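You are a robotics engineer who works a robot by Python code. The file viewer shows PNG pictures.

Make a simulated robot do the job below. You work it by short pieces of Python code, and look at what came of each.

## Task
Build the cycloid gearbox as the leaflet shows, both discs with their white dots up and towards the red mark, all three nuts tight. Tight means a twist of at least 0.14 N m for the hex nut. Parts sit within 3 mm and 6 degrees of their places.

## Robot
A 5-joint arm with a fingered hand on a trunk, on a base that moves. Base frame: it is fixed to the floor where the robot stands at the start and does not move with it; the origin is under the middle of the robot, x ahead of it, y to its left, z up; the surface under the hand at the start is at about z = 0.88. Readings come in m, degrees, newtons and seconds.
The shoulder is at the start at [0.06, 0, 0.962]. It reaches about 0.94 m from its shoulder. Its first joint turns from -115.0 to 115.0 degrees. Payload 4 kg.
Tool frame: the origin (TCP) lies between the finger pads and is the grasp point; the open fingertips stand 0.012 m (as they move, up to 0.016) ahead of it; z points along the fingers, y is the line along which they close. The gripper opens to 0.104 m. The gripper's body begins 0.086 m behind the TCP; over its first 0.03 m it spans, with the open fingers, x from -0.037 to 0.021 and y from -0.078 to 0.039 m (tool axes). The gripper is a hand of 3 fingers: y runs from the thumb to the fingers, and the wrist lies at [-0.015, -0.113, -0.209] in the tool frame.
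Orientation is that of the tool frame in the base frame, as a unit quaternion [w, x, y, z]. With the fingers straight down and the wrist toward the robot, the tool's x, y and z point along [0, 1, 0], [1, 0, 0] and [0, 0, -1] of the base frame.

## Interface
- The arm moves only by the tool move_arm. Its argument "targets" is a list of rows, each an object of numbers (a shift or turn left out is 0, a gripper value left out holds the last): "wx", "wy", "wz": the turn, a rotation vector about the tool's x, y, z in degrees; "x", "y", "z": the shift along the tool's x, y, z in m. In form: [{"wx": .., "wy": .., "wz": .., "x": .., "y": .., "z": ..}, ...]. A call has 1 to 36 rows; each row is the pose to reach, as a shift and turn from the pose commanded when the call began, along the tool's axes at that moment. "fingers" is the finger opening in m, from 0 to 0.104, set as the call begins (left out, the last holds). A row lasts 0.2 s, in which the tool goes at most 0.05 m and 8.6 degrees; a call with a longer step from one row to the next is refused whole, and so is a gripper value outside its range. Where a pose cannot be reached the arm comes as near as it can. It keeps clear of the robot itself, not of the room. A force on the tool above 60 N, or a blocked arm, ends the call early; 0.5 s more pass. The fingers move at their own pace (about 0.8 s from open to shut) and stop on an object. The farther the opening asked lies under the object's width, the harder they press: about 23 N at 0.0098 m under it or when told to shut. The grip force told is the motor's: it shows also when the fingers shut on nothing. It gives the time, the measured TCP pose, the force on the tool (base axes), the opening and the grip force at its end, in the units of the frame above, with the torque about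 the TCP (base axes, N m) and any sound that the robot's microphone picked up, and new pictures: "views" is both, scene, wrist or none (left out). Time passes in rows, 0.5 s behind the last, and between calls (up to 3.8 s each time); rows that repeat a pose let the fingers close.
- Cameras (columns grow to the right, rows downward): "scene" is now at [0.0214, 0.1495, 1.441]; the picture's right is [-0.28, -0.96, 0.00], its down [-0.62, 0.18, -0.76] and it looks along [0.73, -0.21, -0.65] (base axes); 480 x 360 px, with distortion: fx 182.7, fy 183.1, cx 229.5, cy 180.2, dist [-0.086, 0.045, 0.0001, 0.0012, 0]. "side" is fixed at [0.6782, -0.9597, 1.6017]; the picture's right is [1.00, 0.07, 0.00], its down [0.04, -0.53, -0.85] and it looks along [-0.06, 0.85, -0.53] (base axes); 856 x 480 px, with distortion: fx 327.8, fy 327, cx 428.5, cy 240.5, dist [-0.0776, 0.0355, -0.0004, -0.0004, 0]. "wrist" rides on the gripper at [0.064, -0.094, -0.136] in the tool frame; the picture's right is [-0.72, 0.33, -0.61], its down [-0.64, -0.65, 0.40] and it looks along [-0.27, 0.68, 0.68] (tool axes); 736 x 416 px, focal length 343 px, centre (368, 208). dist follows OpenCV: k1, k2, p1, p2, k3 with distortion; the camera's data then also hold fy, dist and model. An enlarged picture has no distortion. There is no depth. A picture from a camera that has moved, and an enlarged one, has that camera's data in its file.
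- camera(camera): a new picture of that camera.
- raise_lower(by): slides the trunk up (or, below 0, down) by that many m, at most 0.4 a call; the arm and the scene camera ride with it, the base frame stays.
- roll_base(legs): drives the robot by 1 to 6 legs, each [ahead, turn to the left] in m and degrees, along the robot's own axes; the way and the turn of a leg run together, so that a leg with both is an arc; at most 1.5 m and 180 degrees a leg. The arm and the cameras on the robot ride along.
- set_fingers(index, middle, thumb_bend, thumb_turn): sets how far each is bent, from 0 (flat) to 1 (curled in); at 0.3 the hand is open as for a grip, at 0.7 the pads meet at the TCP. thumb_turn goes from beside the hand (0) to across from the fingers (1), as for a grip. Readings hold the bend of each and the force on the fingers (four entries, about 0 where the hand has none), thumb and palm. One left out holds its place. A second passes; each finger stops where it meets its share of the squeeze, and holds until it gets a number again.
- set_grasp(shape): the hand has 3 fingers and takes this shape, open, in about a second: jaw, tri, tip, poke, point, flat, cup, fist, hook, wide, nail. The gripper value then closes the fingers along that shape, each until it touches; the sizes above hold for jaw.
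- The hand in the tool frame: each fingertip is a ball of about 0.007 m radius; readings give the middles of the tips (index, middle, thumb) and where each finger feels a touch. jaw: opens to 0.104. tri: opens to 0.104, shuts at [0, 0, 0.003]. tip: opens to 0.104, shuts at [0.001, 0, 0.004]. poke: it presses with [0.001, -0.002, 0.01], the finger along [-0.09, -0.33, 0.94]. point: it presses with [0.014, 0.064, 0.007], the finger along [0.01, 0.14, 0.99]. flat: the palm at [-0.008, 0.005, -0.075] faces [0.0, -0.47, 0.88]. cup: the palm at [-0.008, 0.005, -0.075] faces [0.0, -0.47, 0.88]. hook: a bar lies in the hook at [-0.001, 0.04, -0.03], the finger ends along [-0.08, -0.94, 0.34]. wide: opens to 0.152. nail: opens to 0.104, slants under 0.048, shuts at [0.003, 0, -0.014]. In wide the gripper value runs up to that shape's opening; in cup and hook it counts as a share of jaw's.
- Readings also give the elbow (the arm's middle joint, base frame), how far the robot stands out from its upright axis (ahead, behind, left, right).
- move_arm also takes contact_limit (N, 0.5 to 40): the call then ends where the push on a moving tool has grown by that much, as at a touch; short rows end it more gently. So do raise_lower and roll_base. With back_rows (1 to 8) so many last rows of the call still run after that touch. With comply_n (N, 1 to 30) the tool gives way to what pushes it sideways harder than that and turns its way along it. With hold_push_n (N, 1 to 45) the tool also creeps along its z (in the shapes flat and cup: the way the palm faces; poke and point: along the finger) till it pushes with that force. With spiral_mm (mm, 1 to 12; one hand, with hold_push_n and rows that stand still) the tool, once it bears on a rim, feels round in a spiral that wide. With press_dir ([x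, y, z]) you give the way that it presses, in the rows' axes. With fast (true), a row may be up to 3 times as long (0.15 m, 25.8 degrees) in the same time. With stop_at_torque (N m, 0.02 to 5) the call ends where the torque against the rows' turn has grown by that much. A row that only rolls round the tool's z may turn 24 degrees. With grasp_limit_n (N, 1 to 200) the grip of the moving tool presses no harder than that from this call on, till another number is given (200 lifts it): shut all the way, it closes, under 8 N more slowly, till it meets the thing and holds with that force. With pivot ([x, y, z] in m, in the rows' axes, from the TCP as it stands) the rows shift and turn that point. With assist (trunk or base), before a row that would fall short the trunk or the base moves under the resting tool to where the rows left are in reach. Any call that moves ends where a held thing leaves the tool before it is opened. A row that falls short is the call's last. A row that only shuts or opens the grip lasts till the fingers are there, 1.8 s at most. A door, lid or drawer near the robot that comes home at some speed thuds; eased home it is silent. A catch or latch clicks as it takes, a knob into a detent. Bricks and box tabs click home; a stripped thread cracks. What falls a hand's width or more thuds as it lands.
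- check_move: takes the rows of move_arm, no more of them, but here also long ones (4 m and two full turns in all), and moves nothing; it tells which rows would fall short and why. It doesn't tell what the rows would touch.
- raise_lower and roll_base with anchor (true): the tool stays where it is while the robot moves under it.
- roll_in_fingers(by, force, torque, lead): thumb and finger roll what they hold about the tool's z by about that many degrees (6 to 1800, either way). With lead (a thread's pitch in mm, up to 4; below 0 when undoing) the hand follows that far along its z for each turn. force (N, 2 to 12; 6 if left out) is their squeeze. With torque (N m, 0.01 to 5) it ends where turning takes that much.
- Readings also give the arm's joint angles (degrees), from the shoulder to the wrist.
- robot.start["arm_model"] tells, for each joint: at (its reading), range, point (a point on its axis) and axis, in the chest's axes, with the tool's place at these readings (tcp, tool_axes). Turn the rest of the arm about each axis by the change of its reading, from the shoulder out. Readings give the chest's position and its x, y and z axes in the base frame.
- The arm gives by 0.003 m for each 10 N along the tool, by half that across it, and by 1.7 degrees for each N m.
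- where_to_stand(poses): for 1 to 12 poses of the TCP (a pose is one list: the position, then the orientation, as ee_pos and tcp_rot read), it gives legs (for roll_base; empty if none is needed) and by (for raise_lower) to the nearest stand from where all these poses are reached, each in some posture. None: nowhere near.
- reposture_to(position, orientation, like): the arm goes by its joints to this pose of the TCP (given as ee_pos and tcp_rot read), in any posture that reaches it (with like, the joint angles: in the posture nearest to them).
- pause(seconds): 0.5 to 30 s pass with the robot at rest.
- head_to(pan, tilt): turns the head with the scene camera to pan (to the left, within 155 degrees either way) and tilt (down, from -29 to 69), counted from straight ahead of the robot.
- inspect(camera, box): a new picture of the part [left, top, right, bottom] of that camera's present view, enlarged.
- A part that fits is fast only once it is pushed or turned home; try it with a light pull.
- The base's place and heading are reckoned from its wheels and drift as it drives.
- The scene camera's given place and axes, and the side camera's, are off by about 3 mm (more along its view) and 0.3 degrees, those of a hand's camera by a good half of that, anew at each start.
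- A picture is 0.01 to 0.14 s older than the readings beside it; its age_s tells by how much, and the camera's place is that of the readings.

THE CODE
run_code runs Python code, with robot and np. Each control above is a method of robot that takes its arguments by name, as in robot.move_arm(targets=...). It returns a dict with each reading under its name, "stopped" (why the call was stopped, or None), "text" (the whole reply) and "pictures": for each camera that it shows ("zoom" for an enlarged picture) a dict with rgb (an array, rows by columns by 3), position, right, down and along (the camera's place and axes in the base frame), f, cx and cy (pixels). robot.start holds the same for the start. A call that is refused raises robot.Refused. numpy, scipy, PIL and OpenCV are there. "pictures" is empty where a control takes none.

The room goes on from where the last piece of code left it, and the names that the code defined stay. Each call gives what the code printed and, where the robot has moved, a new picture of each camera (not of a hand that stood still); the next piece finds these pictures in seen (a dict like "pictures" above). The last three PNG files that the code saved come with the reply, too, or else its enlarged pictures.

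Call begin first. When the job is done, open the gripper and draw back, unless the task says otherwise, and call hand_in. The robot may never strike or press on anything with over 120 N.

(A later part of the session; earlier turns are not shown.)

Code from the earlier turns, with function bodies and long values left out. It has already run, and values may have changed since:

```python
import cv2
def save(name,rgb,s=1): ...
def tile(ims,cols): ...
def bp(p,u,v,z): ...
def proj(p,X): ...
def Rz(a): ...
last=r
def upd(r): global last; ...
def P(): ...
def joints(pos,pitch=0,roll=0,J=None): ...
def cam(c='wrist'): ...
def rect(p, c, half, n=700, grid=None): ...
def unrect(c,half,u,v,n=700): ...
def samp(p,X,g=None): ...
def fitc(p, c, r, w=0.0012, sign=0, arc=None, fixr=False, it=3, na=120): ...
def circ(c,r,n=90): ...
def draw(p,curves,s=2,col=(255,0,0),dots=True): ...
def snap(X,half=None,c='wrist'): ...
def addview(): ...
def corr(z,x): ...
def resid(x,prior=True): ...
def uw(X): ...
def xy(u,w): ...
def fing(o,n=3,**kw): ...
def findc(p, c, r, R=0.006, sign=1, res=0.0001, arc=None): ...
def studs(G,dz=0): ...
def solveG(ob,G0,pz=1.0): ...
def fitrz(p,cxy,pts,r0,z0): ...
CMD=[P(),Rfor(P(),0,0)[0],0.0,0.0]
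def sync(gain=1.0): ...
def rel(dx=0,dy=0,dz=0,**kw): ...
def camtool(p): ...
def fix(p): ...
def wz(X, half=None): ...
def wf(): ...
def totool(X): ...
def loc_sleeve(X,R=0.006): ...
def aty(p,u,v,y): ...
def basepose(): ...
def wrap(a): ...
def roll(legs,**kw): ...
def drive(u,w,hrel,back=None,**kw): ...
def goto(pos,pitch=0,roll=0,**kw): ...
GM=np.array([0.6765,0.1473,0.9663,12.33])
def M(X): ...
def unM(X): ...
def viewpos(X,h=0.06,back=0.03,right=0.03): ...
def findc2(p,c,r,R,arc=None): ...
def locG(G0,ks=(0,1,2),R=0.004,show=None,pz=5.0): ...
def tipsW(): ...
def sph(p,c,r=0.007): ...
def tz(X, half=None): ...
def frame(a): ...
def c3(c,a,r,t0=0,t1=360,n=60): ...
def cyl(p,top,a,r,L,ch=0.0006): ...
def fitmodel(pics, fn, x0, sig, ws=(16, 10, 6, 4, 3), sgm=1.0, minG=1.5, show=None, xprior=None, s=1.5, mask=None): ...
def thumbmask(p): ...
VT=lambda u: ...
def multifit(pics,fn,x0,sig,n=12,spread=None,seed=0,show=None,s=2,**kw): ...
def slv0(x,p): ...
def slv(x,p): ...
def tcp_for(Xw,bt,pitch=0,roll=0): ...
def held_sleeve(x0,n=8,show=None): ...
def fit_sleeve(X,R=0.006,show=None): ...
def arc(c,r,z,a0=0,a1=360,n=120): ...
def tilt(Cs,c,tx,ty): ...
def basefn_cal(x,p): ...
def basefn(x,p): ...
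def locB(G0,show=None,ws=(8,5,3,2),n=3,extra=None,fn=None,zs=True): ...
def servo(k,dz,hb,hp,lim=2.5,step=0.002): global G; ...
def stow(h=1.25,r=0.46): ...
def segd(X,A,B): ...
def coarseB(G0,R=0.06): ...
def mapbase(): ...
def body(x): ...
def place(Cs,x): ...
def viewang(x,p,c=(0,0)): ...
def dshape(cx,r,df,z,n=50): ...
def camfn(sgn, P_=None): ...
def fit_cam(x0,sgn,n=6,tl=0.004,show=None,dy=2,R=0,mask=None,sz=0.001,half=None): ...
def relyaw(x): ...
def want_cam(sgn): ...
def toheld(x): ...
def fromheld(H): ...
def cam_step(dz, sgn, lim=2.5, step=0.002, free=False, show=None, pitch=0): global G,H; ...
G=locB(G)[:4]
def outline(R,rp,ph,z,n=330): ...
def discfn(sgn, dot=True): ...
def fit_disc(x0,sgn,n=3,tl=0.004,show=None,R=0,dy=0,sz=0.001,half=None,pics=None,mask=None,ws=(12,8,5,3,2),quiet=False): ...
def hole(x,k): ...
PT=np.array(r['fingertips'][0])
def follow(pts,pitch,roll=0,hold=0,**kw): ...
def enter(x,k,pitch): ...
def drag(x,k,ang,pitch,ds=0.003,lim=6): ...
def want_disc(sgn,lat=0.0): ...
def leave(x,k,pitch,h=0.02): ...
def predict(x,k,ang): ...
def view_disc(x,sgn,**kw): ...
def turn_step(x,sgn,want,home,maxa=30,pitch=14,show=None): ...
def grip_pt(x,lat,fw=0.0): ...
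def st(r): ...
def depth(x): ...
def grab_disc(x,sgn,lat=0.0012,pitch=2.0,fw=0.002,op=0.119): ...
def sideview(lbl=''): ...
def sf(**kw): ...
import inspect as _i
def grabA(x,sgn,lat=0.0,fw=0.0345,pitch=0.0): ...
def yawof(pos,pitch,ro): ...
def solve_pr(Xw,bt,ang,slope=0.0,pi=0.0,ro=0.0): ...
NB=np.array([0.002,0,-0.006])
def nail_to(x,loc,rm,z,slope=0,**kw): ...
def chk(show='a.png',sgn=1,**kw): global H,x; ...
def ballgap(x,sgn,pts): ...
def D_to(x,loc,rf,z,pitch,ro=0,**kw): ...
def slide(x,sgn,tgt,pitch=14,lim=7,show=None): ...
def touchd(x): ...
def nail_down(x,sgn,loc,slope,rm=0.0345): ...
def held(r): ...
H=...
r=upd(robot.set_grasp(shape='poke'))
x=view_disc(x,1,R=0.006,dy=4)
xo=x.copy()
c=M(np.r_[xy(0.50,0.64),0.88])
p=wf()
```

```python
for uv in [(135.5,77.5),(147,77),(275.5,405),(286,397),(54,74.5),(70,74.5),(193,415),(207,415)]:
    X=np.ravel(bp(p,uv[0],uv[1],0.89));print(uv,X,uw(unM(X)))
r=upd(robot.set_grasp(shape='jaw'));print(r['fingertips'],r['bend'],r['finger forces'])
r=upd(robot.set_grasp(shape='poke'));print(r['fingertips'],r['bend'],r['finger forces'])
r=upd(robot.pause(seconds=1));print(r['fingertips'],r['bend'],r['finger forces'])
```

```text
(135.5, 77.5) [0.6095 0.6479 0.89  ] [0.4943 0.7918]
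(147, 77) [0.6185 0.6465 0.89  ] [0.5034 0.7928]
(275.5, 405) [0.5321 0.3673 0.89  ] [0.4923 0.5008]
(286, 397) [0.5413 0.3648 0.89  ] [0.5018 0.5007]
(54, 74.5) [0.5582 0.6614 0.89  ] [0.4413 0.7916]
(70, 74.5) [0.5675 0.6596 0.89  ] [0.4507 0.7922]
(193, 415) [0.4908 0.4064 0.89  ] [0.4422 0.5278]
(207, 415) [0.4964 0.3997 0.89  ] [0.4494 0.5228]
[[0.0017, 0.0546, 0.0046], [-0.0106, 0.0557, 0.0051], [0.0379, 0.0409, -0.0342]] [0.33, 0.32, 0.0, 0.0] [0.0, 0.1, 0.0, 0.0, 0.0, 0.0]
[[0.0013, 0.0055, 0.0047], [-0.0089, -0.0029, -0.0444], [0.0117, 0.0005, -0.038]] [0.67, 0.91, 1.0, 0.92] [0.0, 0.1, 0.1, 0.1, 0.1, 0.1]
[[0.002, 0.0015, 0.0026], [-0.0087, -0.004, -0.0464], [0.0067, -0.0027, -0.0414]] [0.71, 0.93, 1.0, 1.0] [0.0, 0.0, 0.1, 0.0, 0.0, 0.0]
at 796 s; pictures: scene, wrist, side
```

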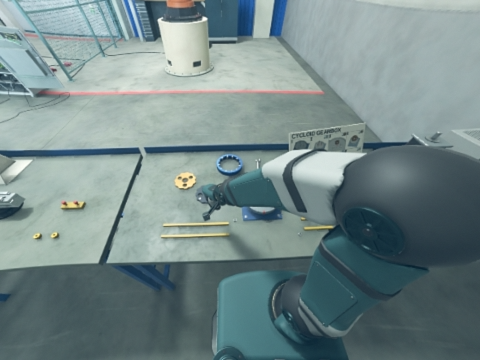

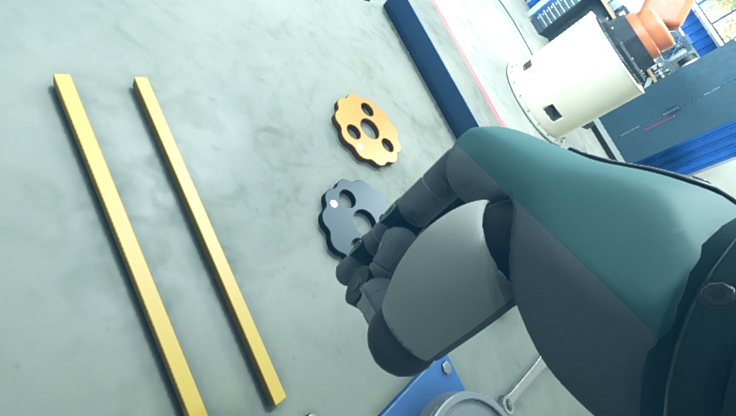

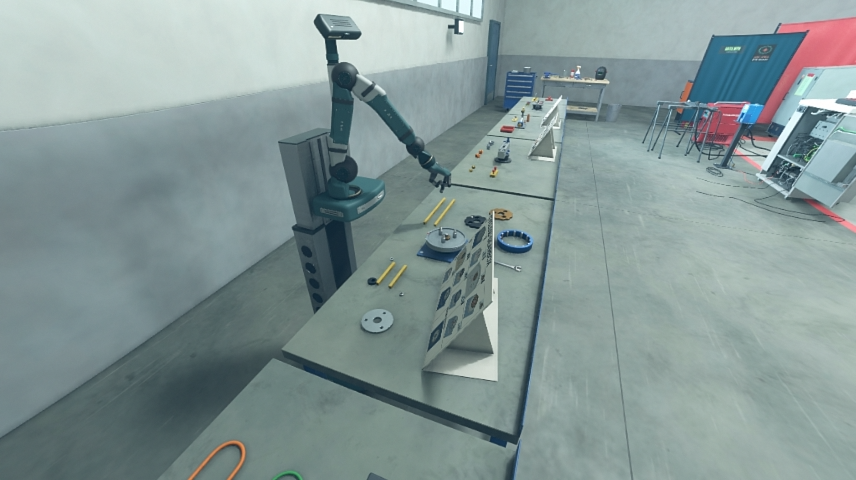

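```python
def UW(u,w,z): return M(np.r_[xy(u,w),z])
print(UW(0.5,0.66,0.89),uw(unM(UW(0.5,0.66,0.89))))
pitch=0
goto(tcp_for(UW(0.518,0.66,0.92),PT,pitch),pitch,hold=1,gain=0)
r=goto(tcp_for(UW(0.518,0.66,0.8895),PT,pitch),pitch,step=0.003,contact_limit=2.5,gain=0);p1=wf()
r=goto(tcp_for(UW(0.504,0.66,0.8895),PT,pitch),pitch,step=0.0012,contact_limit=3,gain=0);r=upd(robot.pause(seconds=0.5));st(r);p2=wf()
print(uw(unM(tipsW()[0])))
def edge(p):
    return draw(p,[UW(u,w,0.89) for u in (0.493,0.503,0.441,0.451) for w in np.arange(0.5,0.795,0.01)]) if False else None
ims=[]
for p in (p1,p2):
    im=np.ascontiguousarray(p['rgb']).copy()
    for u in (0.4935,0.503,0.4413,0.4507):
        for w in np.arange(0.5,0.795,0.01):
            a,b=proj(p,UW(u,w,0.89))[0];cv2.circle(im,(int(round(a)),int(round(b))),1,(255,0,0),-1)
    ims.append(im)
save('a.png',tile(ims,2))
```

```text
[0.5808 0.5191 0.89  ] [0.5  0.66]
t 797.2 pos [0.5955 0.5114 0.9227] pitch/roll/az 0.1 0.2 24.7 F [-0.3, 0.6, -0.6] op 0.0003 gf 0.0   
t 799.7 pos [0.5953 0.5109 0.893 ] pitch/roll/az 0.1 0.2 24.6 F [0.4, -0.7, 0.4] op 0.0003 gf 0.0   
t 802.8 pos [0.5862 0.5138 0.8943] pitch/roll/az 0.3 0.0 25.4 F [2.7, -0.2, -0.4] op 0.0003 gf 0.0 STOP: stopped in row 12: the force on the tool changed by as much as was asked; the commanded pose now lies on the row's line, as far along as the tool got 
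   F [1.85, -0.81, -0.67] T [0.01, 0.0, 0.0] z 0.8941 op 0.0003 gf 0.0 ff [2.9, 0.0, 0.0, 0.0, 0.0, 0.0] 
   tips [[0.0019, 0.0023, 0.0034], [-0.0087, -0.004, -0.0464], [0.0067, -0.0027, -0.0414]] 
   touch [[0.0063, -0.0022, 0.0031], None, None]
[0.5071 0.6586]
at 803 s; pictures: scene, wrist, side, a.png
```

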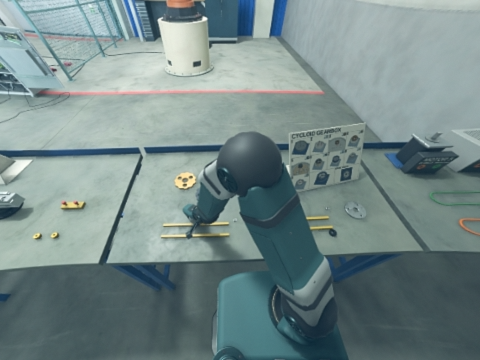

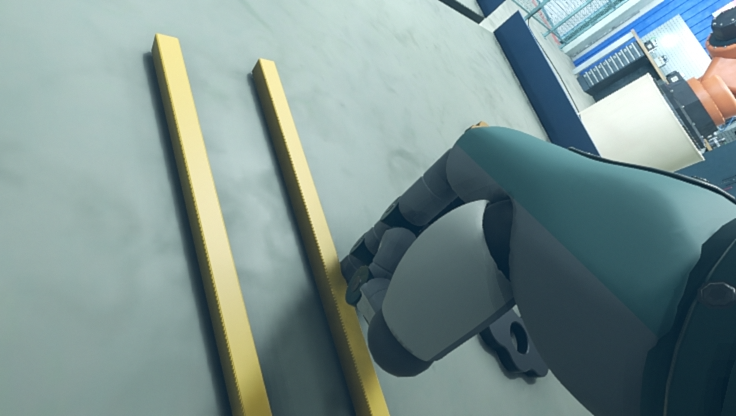

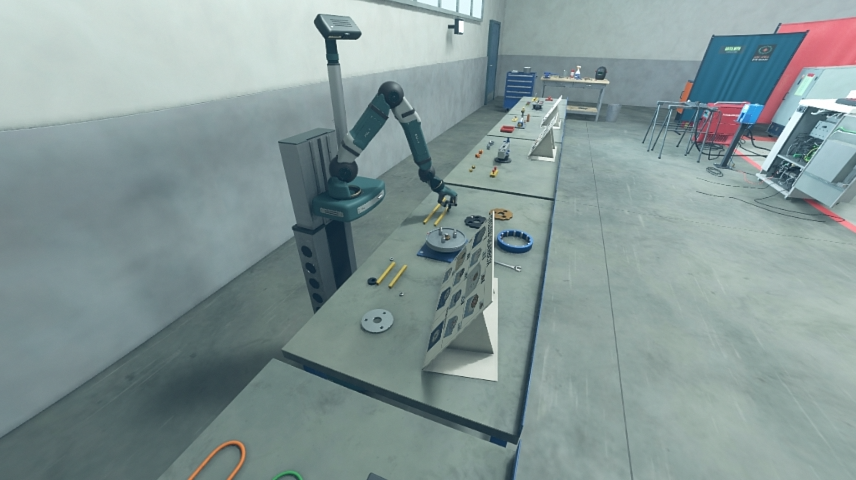

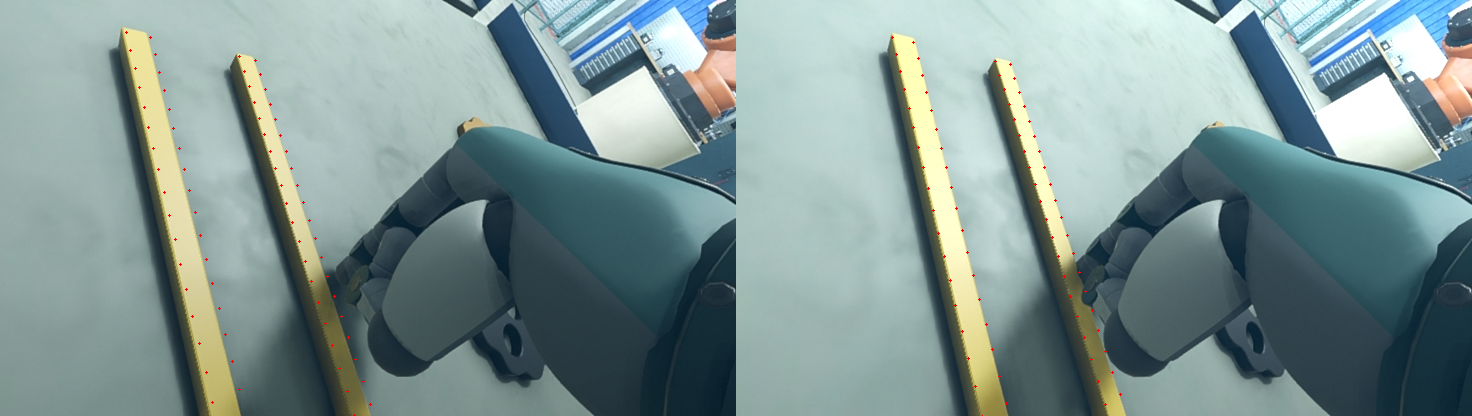

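```python
r=goto(tcp_for(UW(0.518,0.66,0.8895),PT,0),0,step=0.004,gain=0,quiet=True)
r=rel(0,0,0.05,step=0.01,quiet=True)
xoM=np.r_[unM(xo[:3]),xo[3]-(G[3]-GM[3]),0,0]
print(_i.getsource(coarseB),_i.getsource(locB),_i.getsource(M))
stow(1.15,0.50);print(mapbase())
c,h=basepose();u0,w0=uw(c)
drive(u0-0.102,w0+0.063,2.5);print(mapbase())
```

```text
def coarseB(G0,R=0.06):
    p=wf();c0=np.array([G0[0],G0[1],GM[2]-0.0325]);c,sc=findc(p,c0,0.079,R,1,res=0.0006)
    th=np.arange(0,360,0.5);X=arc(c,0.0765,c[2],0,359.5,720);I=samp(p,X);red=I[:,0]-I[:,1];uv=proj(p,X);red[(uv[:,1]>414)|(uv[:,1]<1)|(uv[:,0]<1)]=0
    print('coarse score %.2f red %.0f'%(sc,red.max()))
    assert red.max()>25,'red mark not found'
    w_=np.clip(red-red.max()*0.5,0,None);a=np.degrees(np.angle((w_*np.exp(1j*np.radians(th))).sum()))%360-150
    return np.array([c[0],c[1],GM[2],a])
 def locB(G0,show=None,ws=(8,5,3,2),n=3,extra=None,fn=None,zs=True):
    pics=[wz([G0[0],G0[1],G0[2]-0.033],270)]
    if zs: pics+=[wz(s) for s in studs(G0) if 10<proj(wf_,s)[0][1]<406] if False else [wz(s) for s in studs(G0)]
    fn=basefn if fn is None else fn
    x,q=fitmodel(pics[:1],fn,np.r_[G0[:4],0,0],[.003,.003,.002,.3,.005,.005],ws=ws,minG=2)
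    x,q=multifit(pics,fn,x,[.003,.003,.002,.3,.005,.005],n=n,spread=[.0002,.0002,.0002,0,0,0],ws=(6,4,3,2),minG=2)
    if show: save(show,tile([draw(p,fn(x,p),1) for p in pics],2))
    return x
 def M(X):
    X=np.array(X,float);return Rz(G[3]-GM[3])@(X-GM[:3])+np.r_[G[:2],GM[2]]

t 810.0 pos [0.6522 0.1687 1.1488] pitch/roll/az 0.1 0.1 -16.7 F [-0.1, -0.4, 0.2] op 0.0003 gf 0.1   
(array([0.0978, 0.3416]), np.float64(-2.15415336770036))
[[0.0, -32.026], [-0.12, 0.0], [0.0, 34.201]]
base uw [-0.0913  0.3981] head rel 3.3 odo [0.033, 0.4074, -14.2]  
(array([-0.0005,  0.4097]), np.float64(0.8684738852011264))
at 814 s; pictures: scene, wrist, side
```

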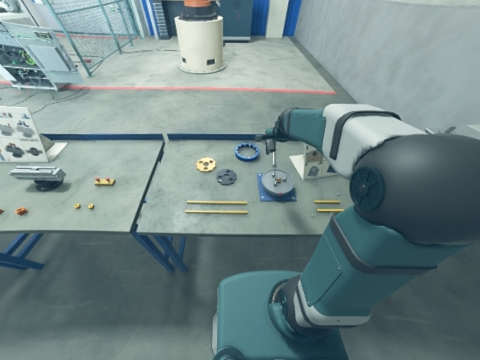

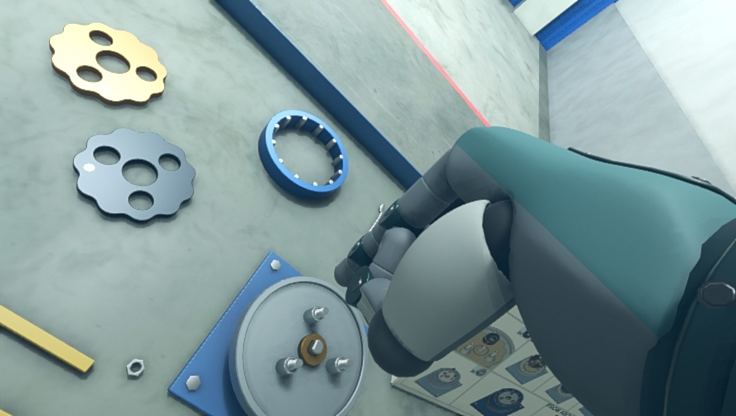

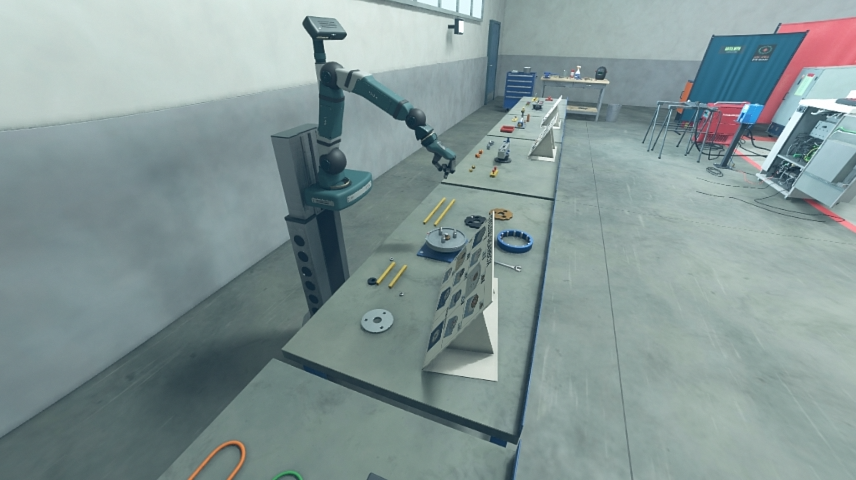

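```python
goto(viewpos(G[:3],0.09,0.04,0.05),0,hold=1,gain=0)
G=coarseB(G,0.03);print(G);G=locB(G,show='a.png')[:4];print(G,mapbase(),want_disc(1),want_disc(-1))
x=np.r_[M(xoM[:3]),xoM[3]+G[3]-GM[3],0,0]
goto([CMD[0][0],CMD[0][1],1.05],0,quiet=True);vp=viewpos(x[:3],0.075,0.045,0.04);goto([vp[0],vp[1],1.03],0,quiet=True)
x=view_disc(x,1,R=0.012,dy=4,show='b.png')
```

```text
t 816.3 pos [0.5406 0.1576 1.0556] pitch/roll/az -0.3 -0.2 -29.3 F [0.1, -0.3, -0.2] op 0.0003 gf 0.1   
coarse score 0.87 red 110
[ 0.5982  0.1889  0.9663 14.8347]
[ 0.5975  0.1889  0.9676 14.7626] (array([-0.0014,  0.4078]), np.float64(0.8434986461636527)) 188.4757395569108 187.95638911268887
disc [0.8429 0.5147 0.8894] uw [0.7532 0.7223] yaw 198.72 rel 190.63 tilt [ 0.3 -0.3] tool [42.6 43.4 74.2] q 0.90
at 821 s; pictures: scene, wrist, side, a.png, b.png
```

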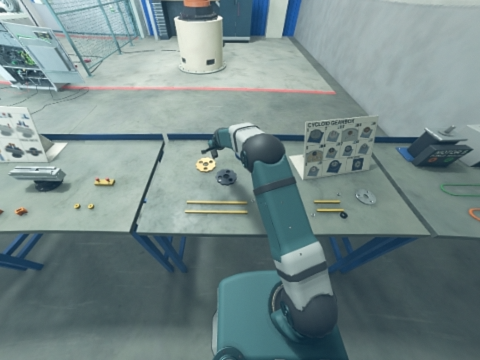

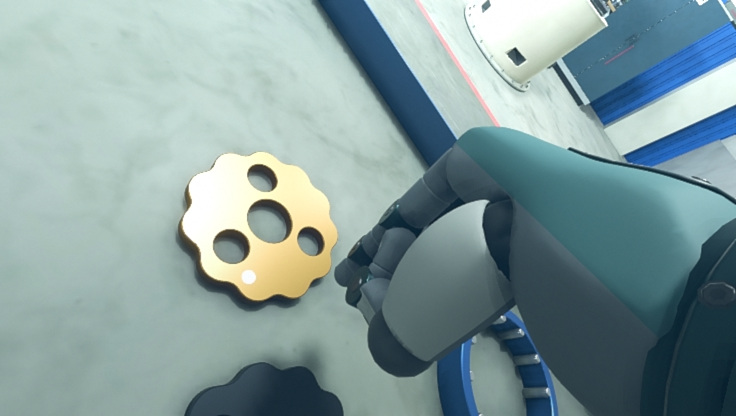

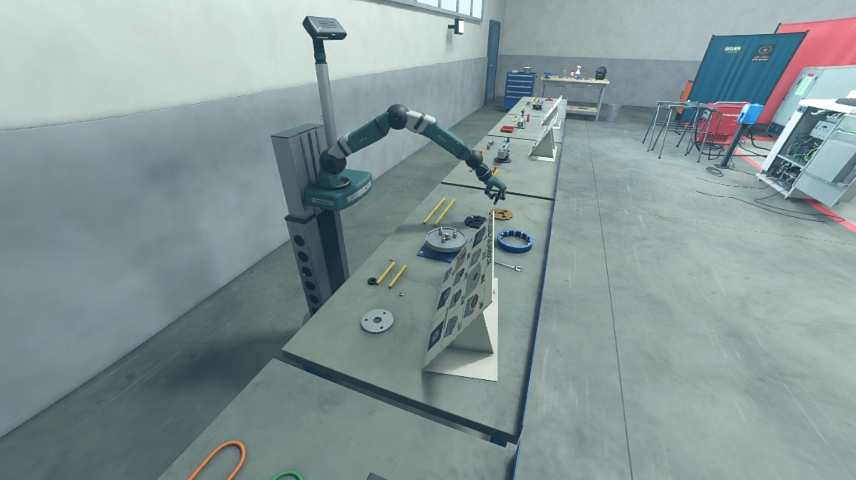

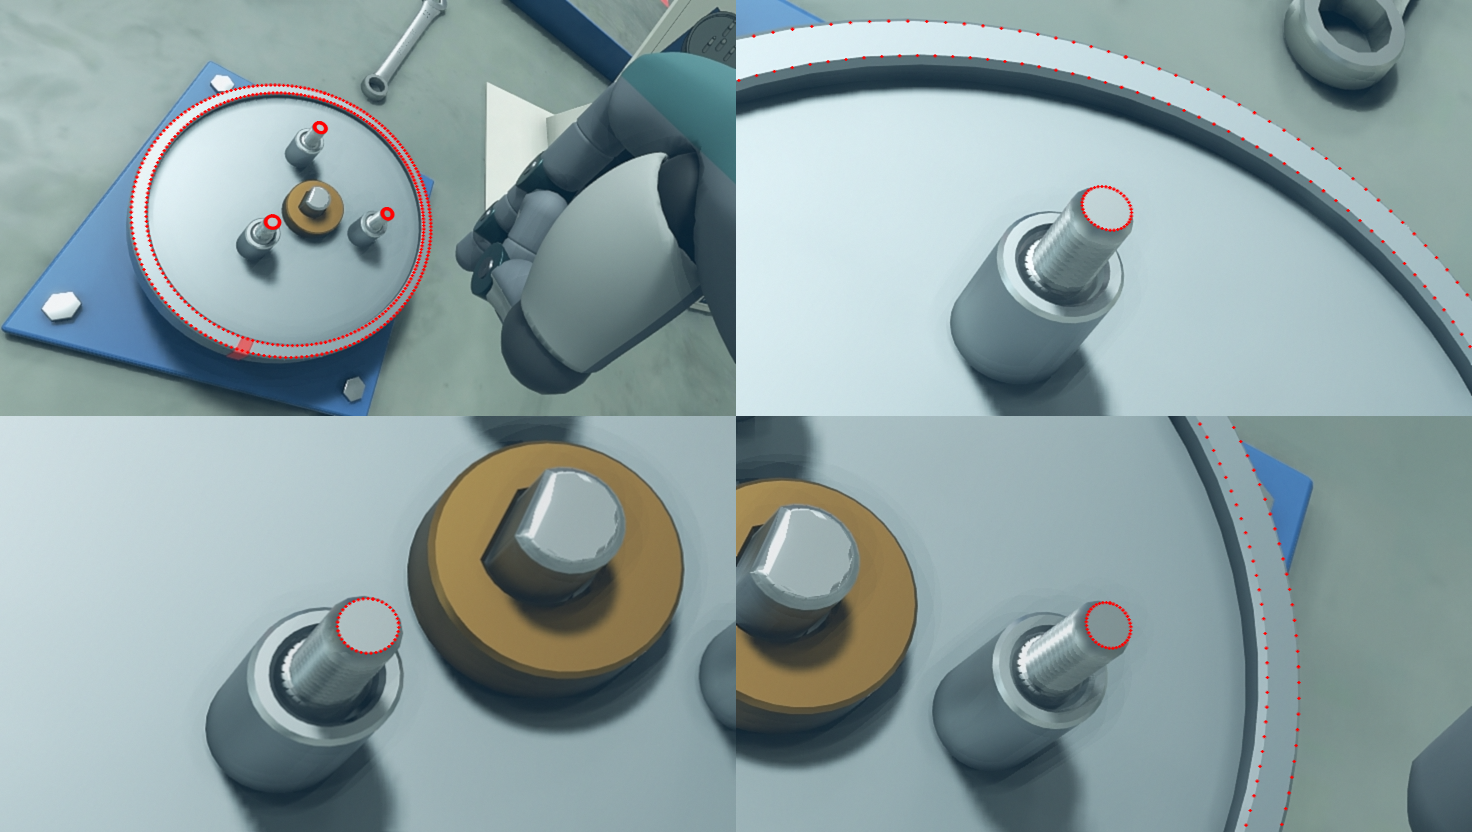

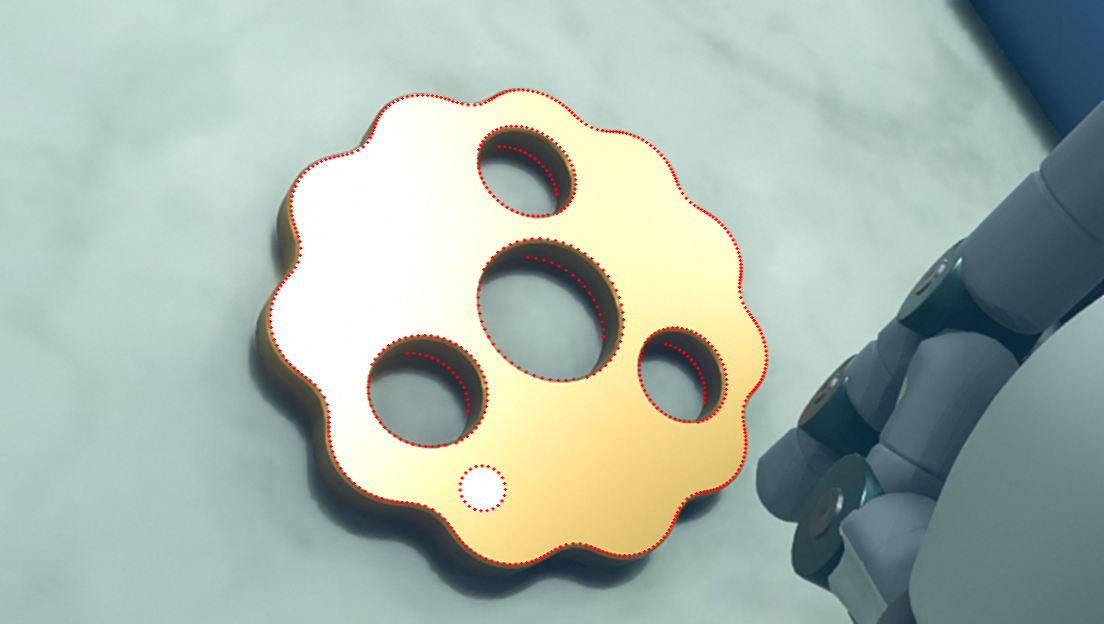

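```python
x=slide(x,1,UW(0.602,0.744,0.89),show='a.png')
if abs(wrap(relyaw(x)-188.5))>1.5: x=turn_step(x,1,188.5,np.array([0.60,0.745]),show='b.png')
```

```text
t 834.1 pos [0.6892 0.5739 0.89  ] pitch/roll/az 14.2 0.1 15.5 F [1.27, -0.56, 0.42] op 0.0003 gf 0.1   
[1.27, -0.56, 0.42] [[0.0061, -0.0024, 0.0025], None, None]
disc [0.7022 0.5708 0.8903] uw [0.6028 0.7399] yaw 200.22 rel 185.32 tilt [ 0.1 -0.3] tool [39.6 41.8 76. ] q 0.89
need 3.2 hole 2 ang 3.5 -> [0.5987 0.7416]
t 841.1 pos [0.7205 0.5922 0.8917] pitch/roll/az 14.2 -0.0 16.3 F [-0.1, -0.4, -0.1] op 0.0003 gf 0.1   
F [1.12, -1.09, 0.02] [1.6, 0.0, 0.1, 0.1, 0.0, 0.0] [[0.0045, -0.0022, 0.0014], None, None]
disc [0.6991 0.5723 0.8907] uw [0.5994 0.7405] yaw 202.44 rel 187.34 tilt [ 0.1 -0.2] tool [41.4 42.2 75.1] q 0.86
at 846 s; pictures: scene, wrist, side, a.png, b.png
```

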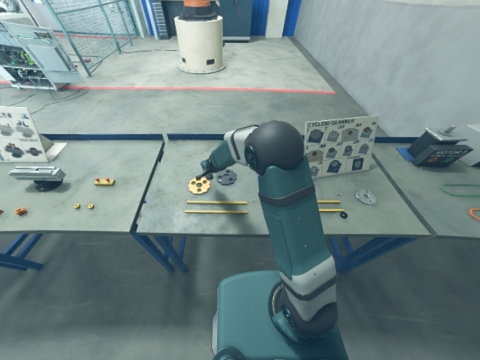

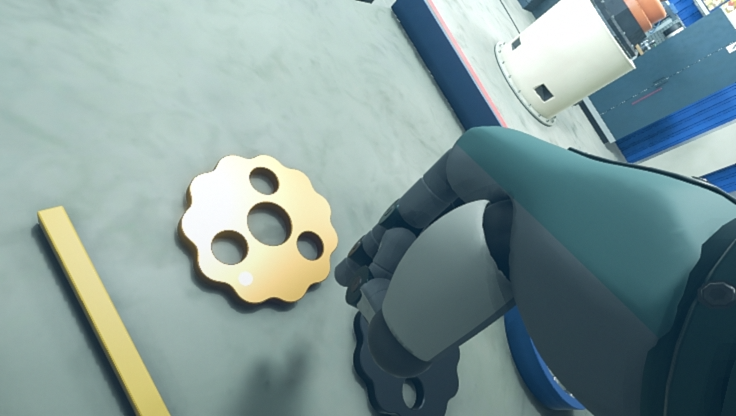

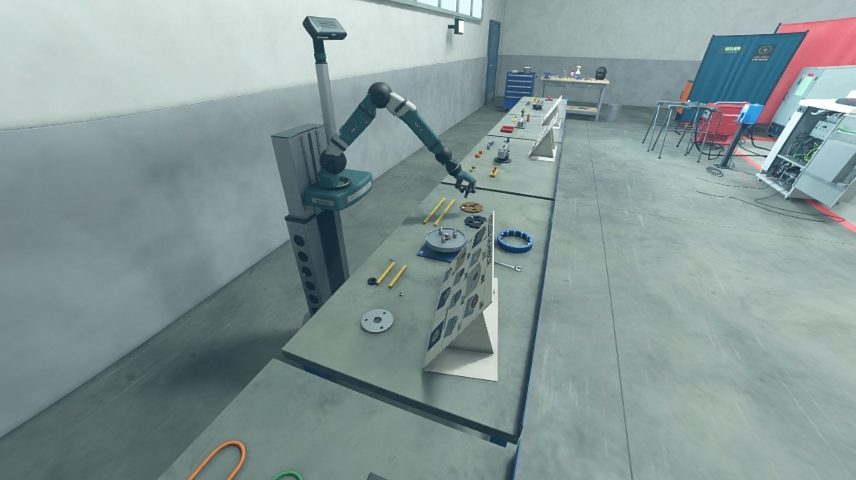

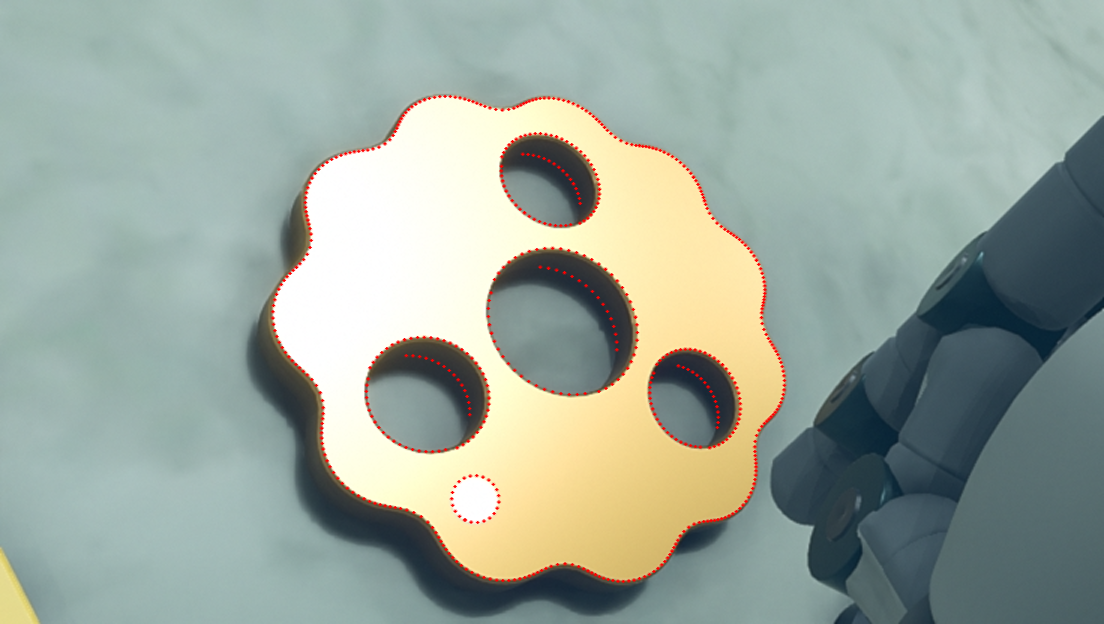

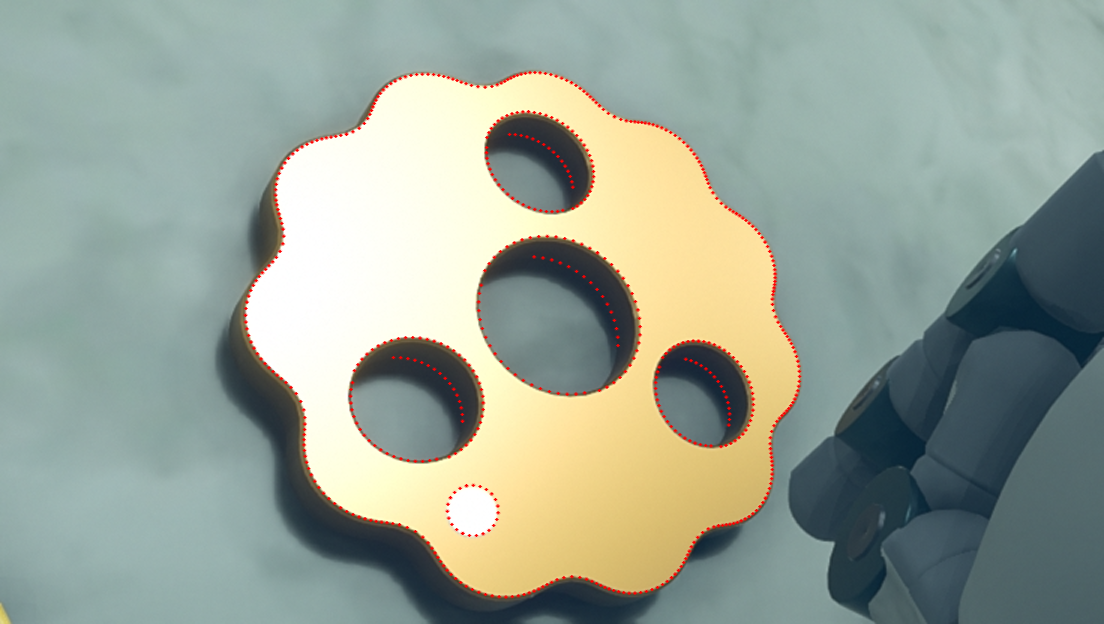

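```python
def shape(s,o=None):
    for k in range(3):
        r=upd(robot.set_grasp(shape=s))
        if o is not None: r=fing(o,6,grasp_limit_n=200)
        else: r=upd(robot.pause(seconds=1))
        if r['bend'][3]>0.8: break
        r=upd(robot.pause(seconds=1.5))
    print(s,r['fingertips'],r['bend']);sync();return r
shape('jaw',0.06);shape('nail',0.043)
x=nail_down(x,1,171.8,1.0,rm=-0.0338)
```

```text
jaw [[0.0057, 0.0371, 0.0032], [-0.0107, 0.037, 0.0037], [-0.0005, -0.0377, 0.0031]] [0.47, 0.47, 0.47, 1.0]
nail [[0.0013, 0.0291, -0.014], [-0.009, -0.0039, -0.0473], [0.0007, -0.0307, -0.0144]] [0.62, 0.93, 0.41, 1.0]
disc [0.7004 0.5744 0.8894] uw [0.6001 0.7429] yaw 202.15 rel 186.88 tilt [ 0.4 -0.2] tool [ 3.5 35.2 15.3] q 0.65
disc [0.7013 0.575  0.8888] uw [0.6008 0.7437] yaw 202.40 rel 187.11 tilt [ 0.6 -0.1] tool [ 2.2 34.6  1.8] q 0.60
disc [0.6999 0.5749 0.889 ] uw [0.5995 0.7433] yaw 202.70 rel 187.39 tilt [ 0.6 -0.2] tool [ 2.3 32.5 -6.4] q 0.61
t 860.2 pos [0.6682 0.5644 0.8738] pitch/roll/az 0.8 1.0 15.1 F [-0.3, -0.2, 1.3] op 0.0427 gf 0.2 STOP: stopped in row 11: the force on the tool changed by as much as was asked; the commanded pose now lies on the row's line, as far along as the tool got 
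   F [0.21, -0.12, 0.23] T [-0.02, 0.02, 0.0] z 0.8738 op 0.0427 gf 0.2 ff [0.1, 0.0, 0.0, 0.0, 0.8, 0.1] 
   tips [[0.0013, 0.0291, -0.014], [-0.009, -0.0039, -0.0473], [0.0012, -0.0288, -0.0141]] 
   touch [None, None, [-0.0016, -0.0236, -0.0074]]
disc [0.7012 0.5738 0.8895] uw [0.601  0.7425] yaw 202.54 rel 187.36 tilt [ 0.6 -0.1] tool [  0.7  34.5 -15.1] q 0.58
[1.2, -31.7, 1.8] [None, None, [57.8, -5.9, -8.4]]
at 861 s; pictures: scene, wrist, side, a.png
```

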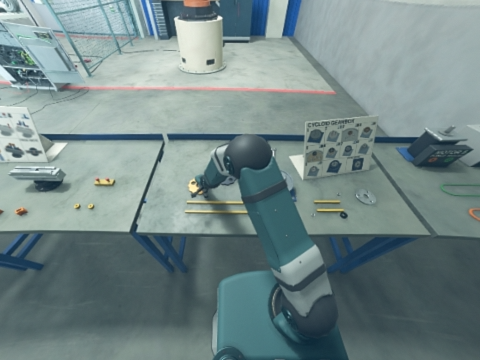

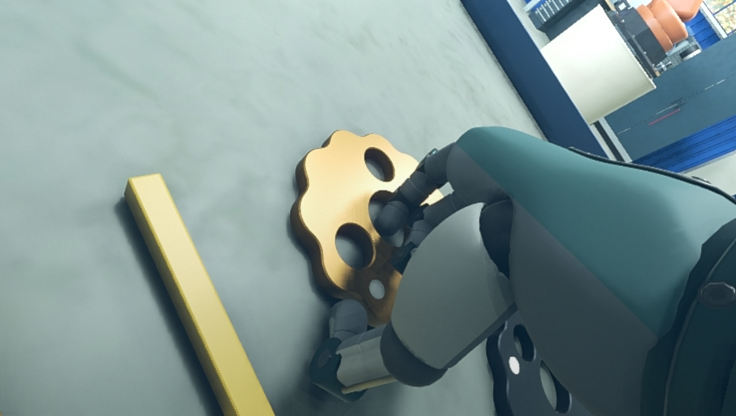

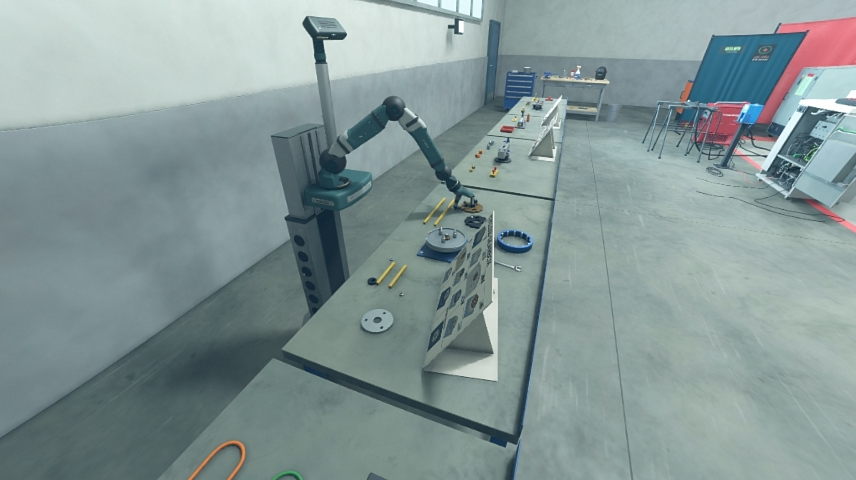

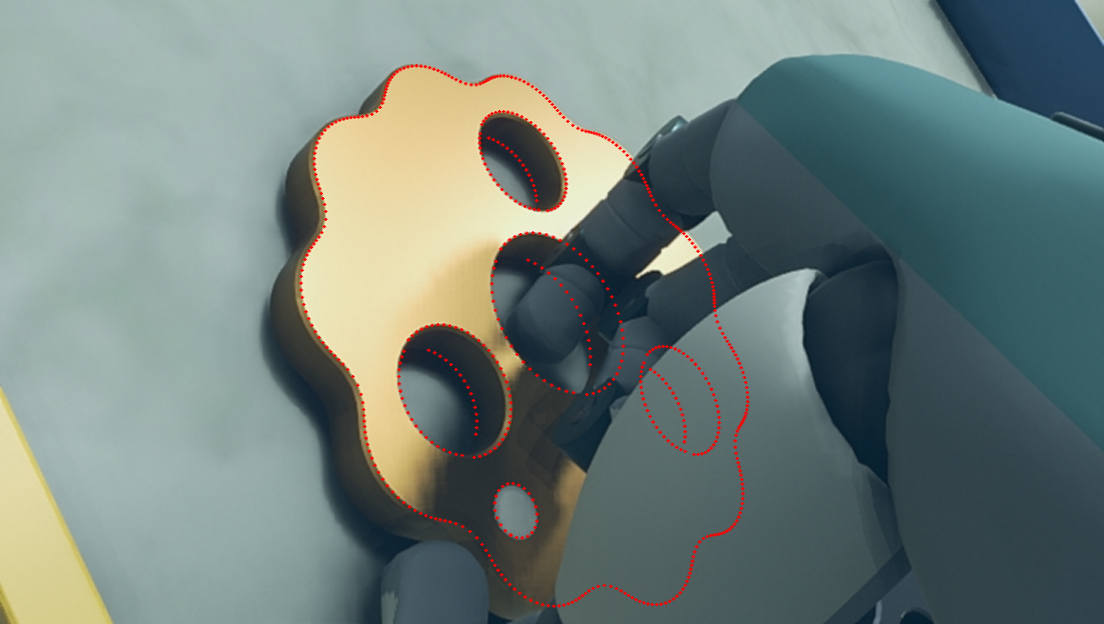

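```python
r=fing(0.0,8,grasp_limit_n=4,hold_push_n=3);st(r);sync()
x=fit_disc(x,1,R=0.003);print(depth(x),touchd(x))
r=fing(0.0,6,grasp_limit_n=200);st(r)
x=fit_disc(x,1,R=0.003,tl=0.03,show='a.png');print(depth(x),touchd(x))
H=toheld(x);GA=x[3]+171.8;EV=Rz(GA)@[1,0,0];g0=CMD[0]+CMD[1]@NB;s0=yawof(CMD[0],CMD[2],CMD[3])[1];print(GA%360,g0,s0)
def tiltpose(back,tau,dz=0.0,L=0.090):
    X=g0-EV*back+EV*L*(1-np.cos(np.radians(tau)))+[0,0,L*np.sin(np.radians(tau))+dz]
    return solve_pr(X,NB,GA,s0-tau,CMD[2],CMD[3])
def hchk(r,sgn=1,show='a.png',R=0.003):
    global x,H
    if not held(r): print(r['text']);return False
    x=fit_disc(fromheld(H),sgn,R=R,sz=0.002,tl=0.05,show=show);H=toheld(x);print('   ',depth(x),touchd(x),r.get('mean force'),r['torque'],'lag',((P()-CMD[0])*1e3).round(1));return True
for tau in (2,5,8,12):
    p_,pi,ro=tiltpose(0,tau,0.003);r=goto(p_,pi,ro,step=0.001,astep=0.7,hold=3,gain=0,quiet=True)
    if not hchk(r): break
```

```text
F [-0.19, -1.82, 3.4] T [0.02, 0.04, -0.04] z 0.8734 op 0.0322 gf 4.1 ff [5.2, 0.0, 0.0, 0.0, 6.6, 0.0] 
   tips [[0.0016, 0.0222, -0.0144], [-0.009, -0.0038, -0.0545], [0.0008, -0.0251, -0.0148]] 
   touch [[0.0011, 0.0177, -0.012], None, [0.0024, -0.0209, -0.0096]]
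disc [0.7013 0.5734 0.8896] uw [0.6012 0.7422] yaw 202.43 rel 187.27 tilt [ 0.5 -0.1] tool [  0.9  35.1 -15.7] q 0.58
[1.4, -38.4, 1.5] [[17.1, -2.6, -3.9], None, [55.1, -9.4, -6.7]]
   F [0.33, -1.32, 2.86] T [-0.02, 0.11, 0.13] z 0.8737 op 0.0308 gf 22.9 ff [22.0, 0.1, 0.1, 0.0, 26.2, 0.0] 
   tips [[0.0022, 0.0218, -0.0142], [-0.0094, -0.0015, -0.0579], [0.0019, -0.0247, -0.0141]] 
   touch [[-0.001, 0.0172, -0.0082], None, [0.0038, -0.0217, -0.0076]]
disc [0.7012 0.5725 0.8895] uw [0.6013 0.7413] yaw 200.69 rel 185.60 tilt [ 0.6 -0. ] tool [  0.1  34.7 -15.6] q 0.58
[1.6, -41.9, 2.2] [[17.5, -0.9, -7.6], None, [55.6, -10.0, -8.7]]
12.488041415686553 [0.6671 0.566  0.8794] 0.8140326843060606
disc [0.7014 0.5711 0.8936] uw [0.6019 0.74  ] yaw -162.29 rel 182.77 tilt [0.3 2.7] tool [ -0.1  34.3 -14.8] q 0.57
    [1.3, -42.1, 2.0] [[17.6, -1.6, -6.2], None, [53.1, -9.8, -7.0]] [0.17, 0.09, -5.02] [-0.04, 0.05, 0.03] lag [ 0.1 -0.1 -2. ]
disc [0.7021 0.5713 0.8965] uw [0.6026 0.7403] yaw -161.94 rel 183.12 tilt [-0.7  5.1] tool [ -0.1  34.4 -14.8] q 0.57
    [1.3, -42.3, 1.5] [[17.2, -2.5, -5.7], None, [53.5, -9.8, -6.9]] [0.64, 0.2, -3.82] [0.0, 0.0, 0.03] lag [-0.5  0.2 -2. ]
disc [0.703  0.5715 0.8993] uw [0.6033 0.7408] yaw -161.78 rel 183.28 tilt [-1.5  7.8] tool [ -0.1  34.5 -14.8] q 0.57
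    [1.2, -42.4, 1.4] [[17.2, -1.7, -6.1], None, [54.4, -10.0, -6.6]] [-0.44, -0.1, -3.6] [0.03, -0.06, -0.01] lag [ 1.1 -1.3 -3.1]
disc [0.7046 0.5718 0.9028] uw [0.6048 0.7415] yaw -161.46 rel 183.60 tilt [-3.  11.6] tool [ -0.1  34.9 -14.6] q 0.59
    [1.0, -42.5, 1.3] [[17.6, -1.9, -5.6], None, [54.9, -10.1, -6.3]] [-0.36, -0.2, -3.4] [0.03, -0.04, -0.05] lag [-0.1 -1.8 -2.3]
at 872 s; pictures: scene, wrist, side, a.png
```

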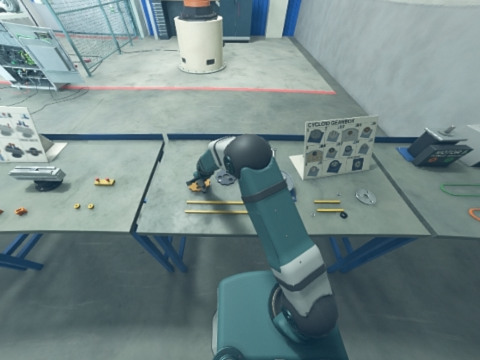

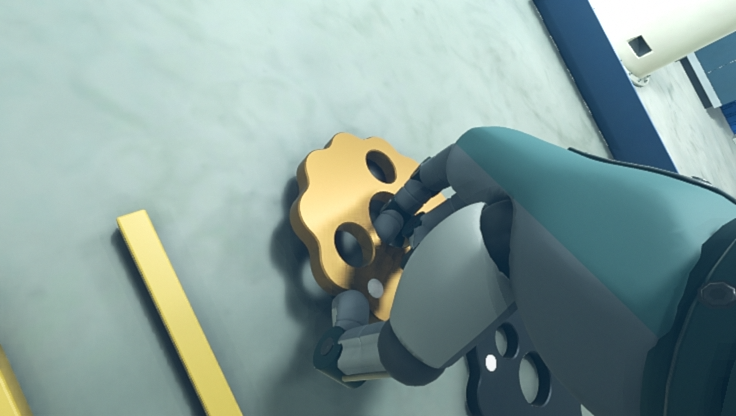

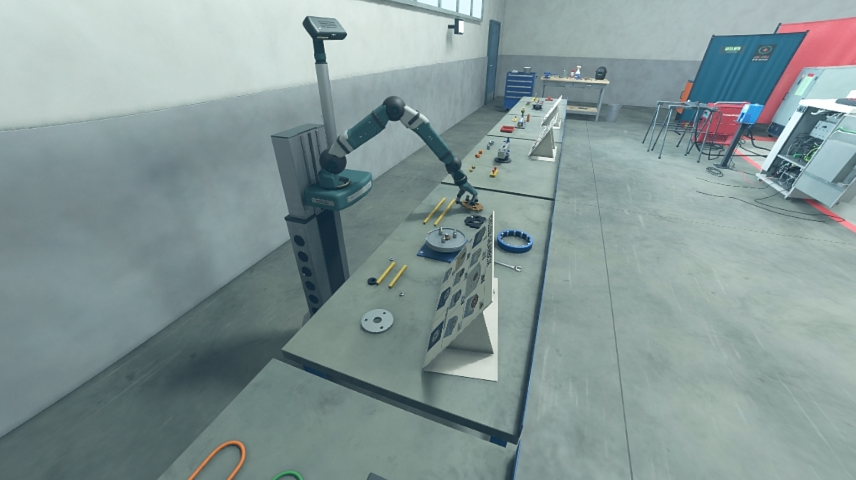

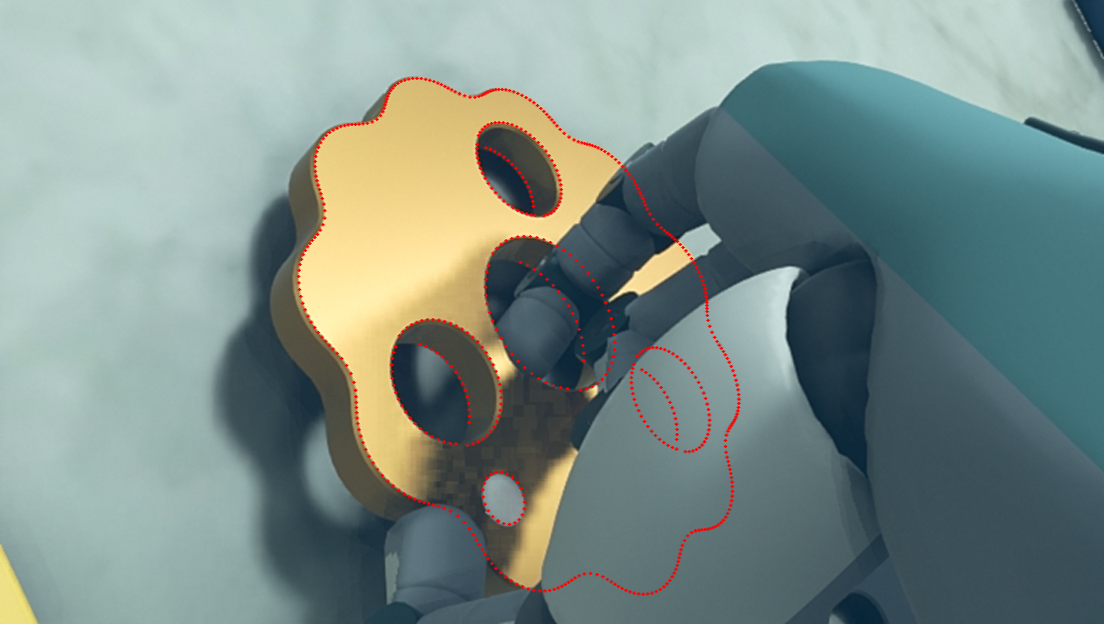

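```python
GA=17.0;EV=Rz(GA)@[1,0,0]
for back in (0.02,0.05,0.075,0.09,0.105,0.12):
    p_,pi,ro=tiltpose(back,13 if back>0.06 else 12,0.003);r=goto(p_,pi,ro,step=0.003,astep=0.7,hold=3,gain=0,quiet=True)
    if not hchk(r,R=0.005): break
    if np.linalg.norm(r['mean force'][:2])>5: print('push');break
```

```text
disc [0.6846 0.57   0.9029] uw [0.586  0.7345] yaw -154.39 rel 190.37 tilt [-6.2 10.9] tool [  0.6  34.9 -14.7] q 0.58
    [1.2, -42.7, 1.6] [[16.6, -1.7, -7.3], None, [53.6, -10.0, -7.6]] [0.44, 0.76, -3.44] [0.06, -0.05, 0.03] lag [-1.6 -1.6 -2.9]
disc [0.6562 0.5604 0.9031] uw [0.561  0.7179] yaw -156.48 rel 188.45 tilt [-6.2 11. ] tool [ -0.2  34.9 -14.8] q 0.61
    [1.3, -42.6, 2.5] [[16.7, -2.5, -6.2], None, [52.8, -8.6, -6.9]] [0.34, 0.18, -3.73] [0.05, -0.01, 0.03] lag [-0.5 -0.8 -3. ]
disc [0.6328 0.5528 0.9039] uw [0.5404 0.7045] yaw -157.50 rel 187.56 tilt [-6. 12.] tool [ -0.7  34.9 -14.8] q 0.58
    [1.2, -42.8, 2.3] [[17.8, -3.7, -6.1], None, [54.0, -8.6, -6.9]] [0.09, 0.27, -3.89] [0.01, -0.06, 0.02] lag [ 1.8 -0.2 -2.7]
disc [0.6184 0.548  0.9037] uw [0.5278 0.6961] yaw -158.06 rel 187.09 tilt [-2.6 14.3] tool [ -1.1  34.8 -14.5] q 0.56
    [2.0, -42.7, 1.5] [[16.7, -2.3, -5.0], None, [54.3, -8.1, -4.7]] [0.87, -0.42, -2.95] [0.01, -0.1, -0.06] lag [-0.4  0.6 -1.5]
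disc [0.6041 0.5438 0.9035] uw [0.515  0.6883] yaw -157.54 rel 187.64 tilt [-1.3 15.1] tool [ -0.9  34.9 -14.3] q 0.55
    [2.0, -42.8, 1.7] [[17.7, -1.2, -5.4], None, [53.1, -7.5, -3.0]] [1.13, 0.05, -2.58] [0.03, -0.07, -0.02] lag [ 0.4 -0.4 -0.9]
disc [0.5898 0.5389 0.9039] uw [0.5025 0.6798] yaw -158.70 rel 186.61 tilt [ 2.3 15.7] tool [ -1.4  34.7 -14.7] q 0.56
    [2.0, -42.8, 2.1] [[17.6, -2.2, -6.0], None, [53.5, -7.1, -3.6]] [1.91, 0.36, -1.26] [0.09, -0.15, -0.06] lag [ 1.3 -0.6 -1.4]
at 885 s; pictures: scene, wrist, side, a.png
```

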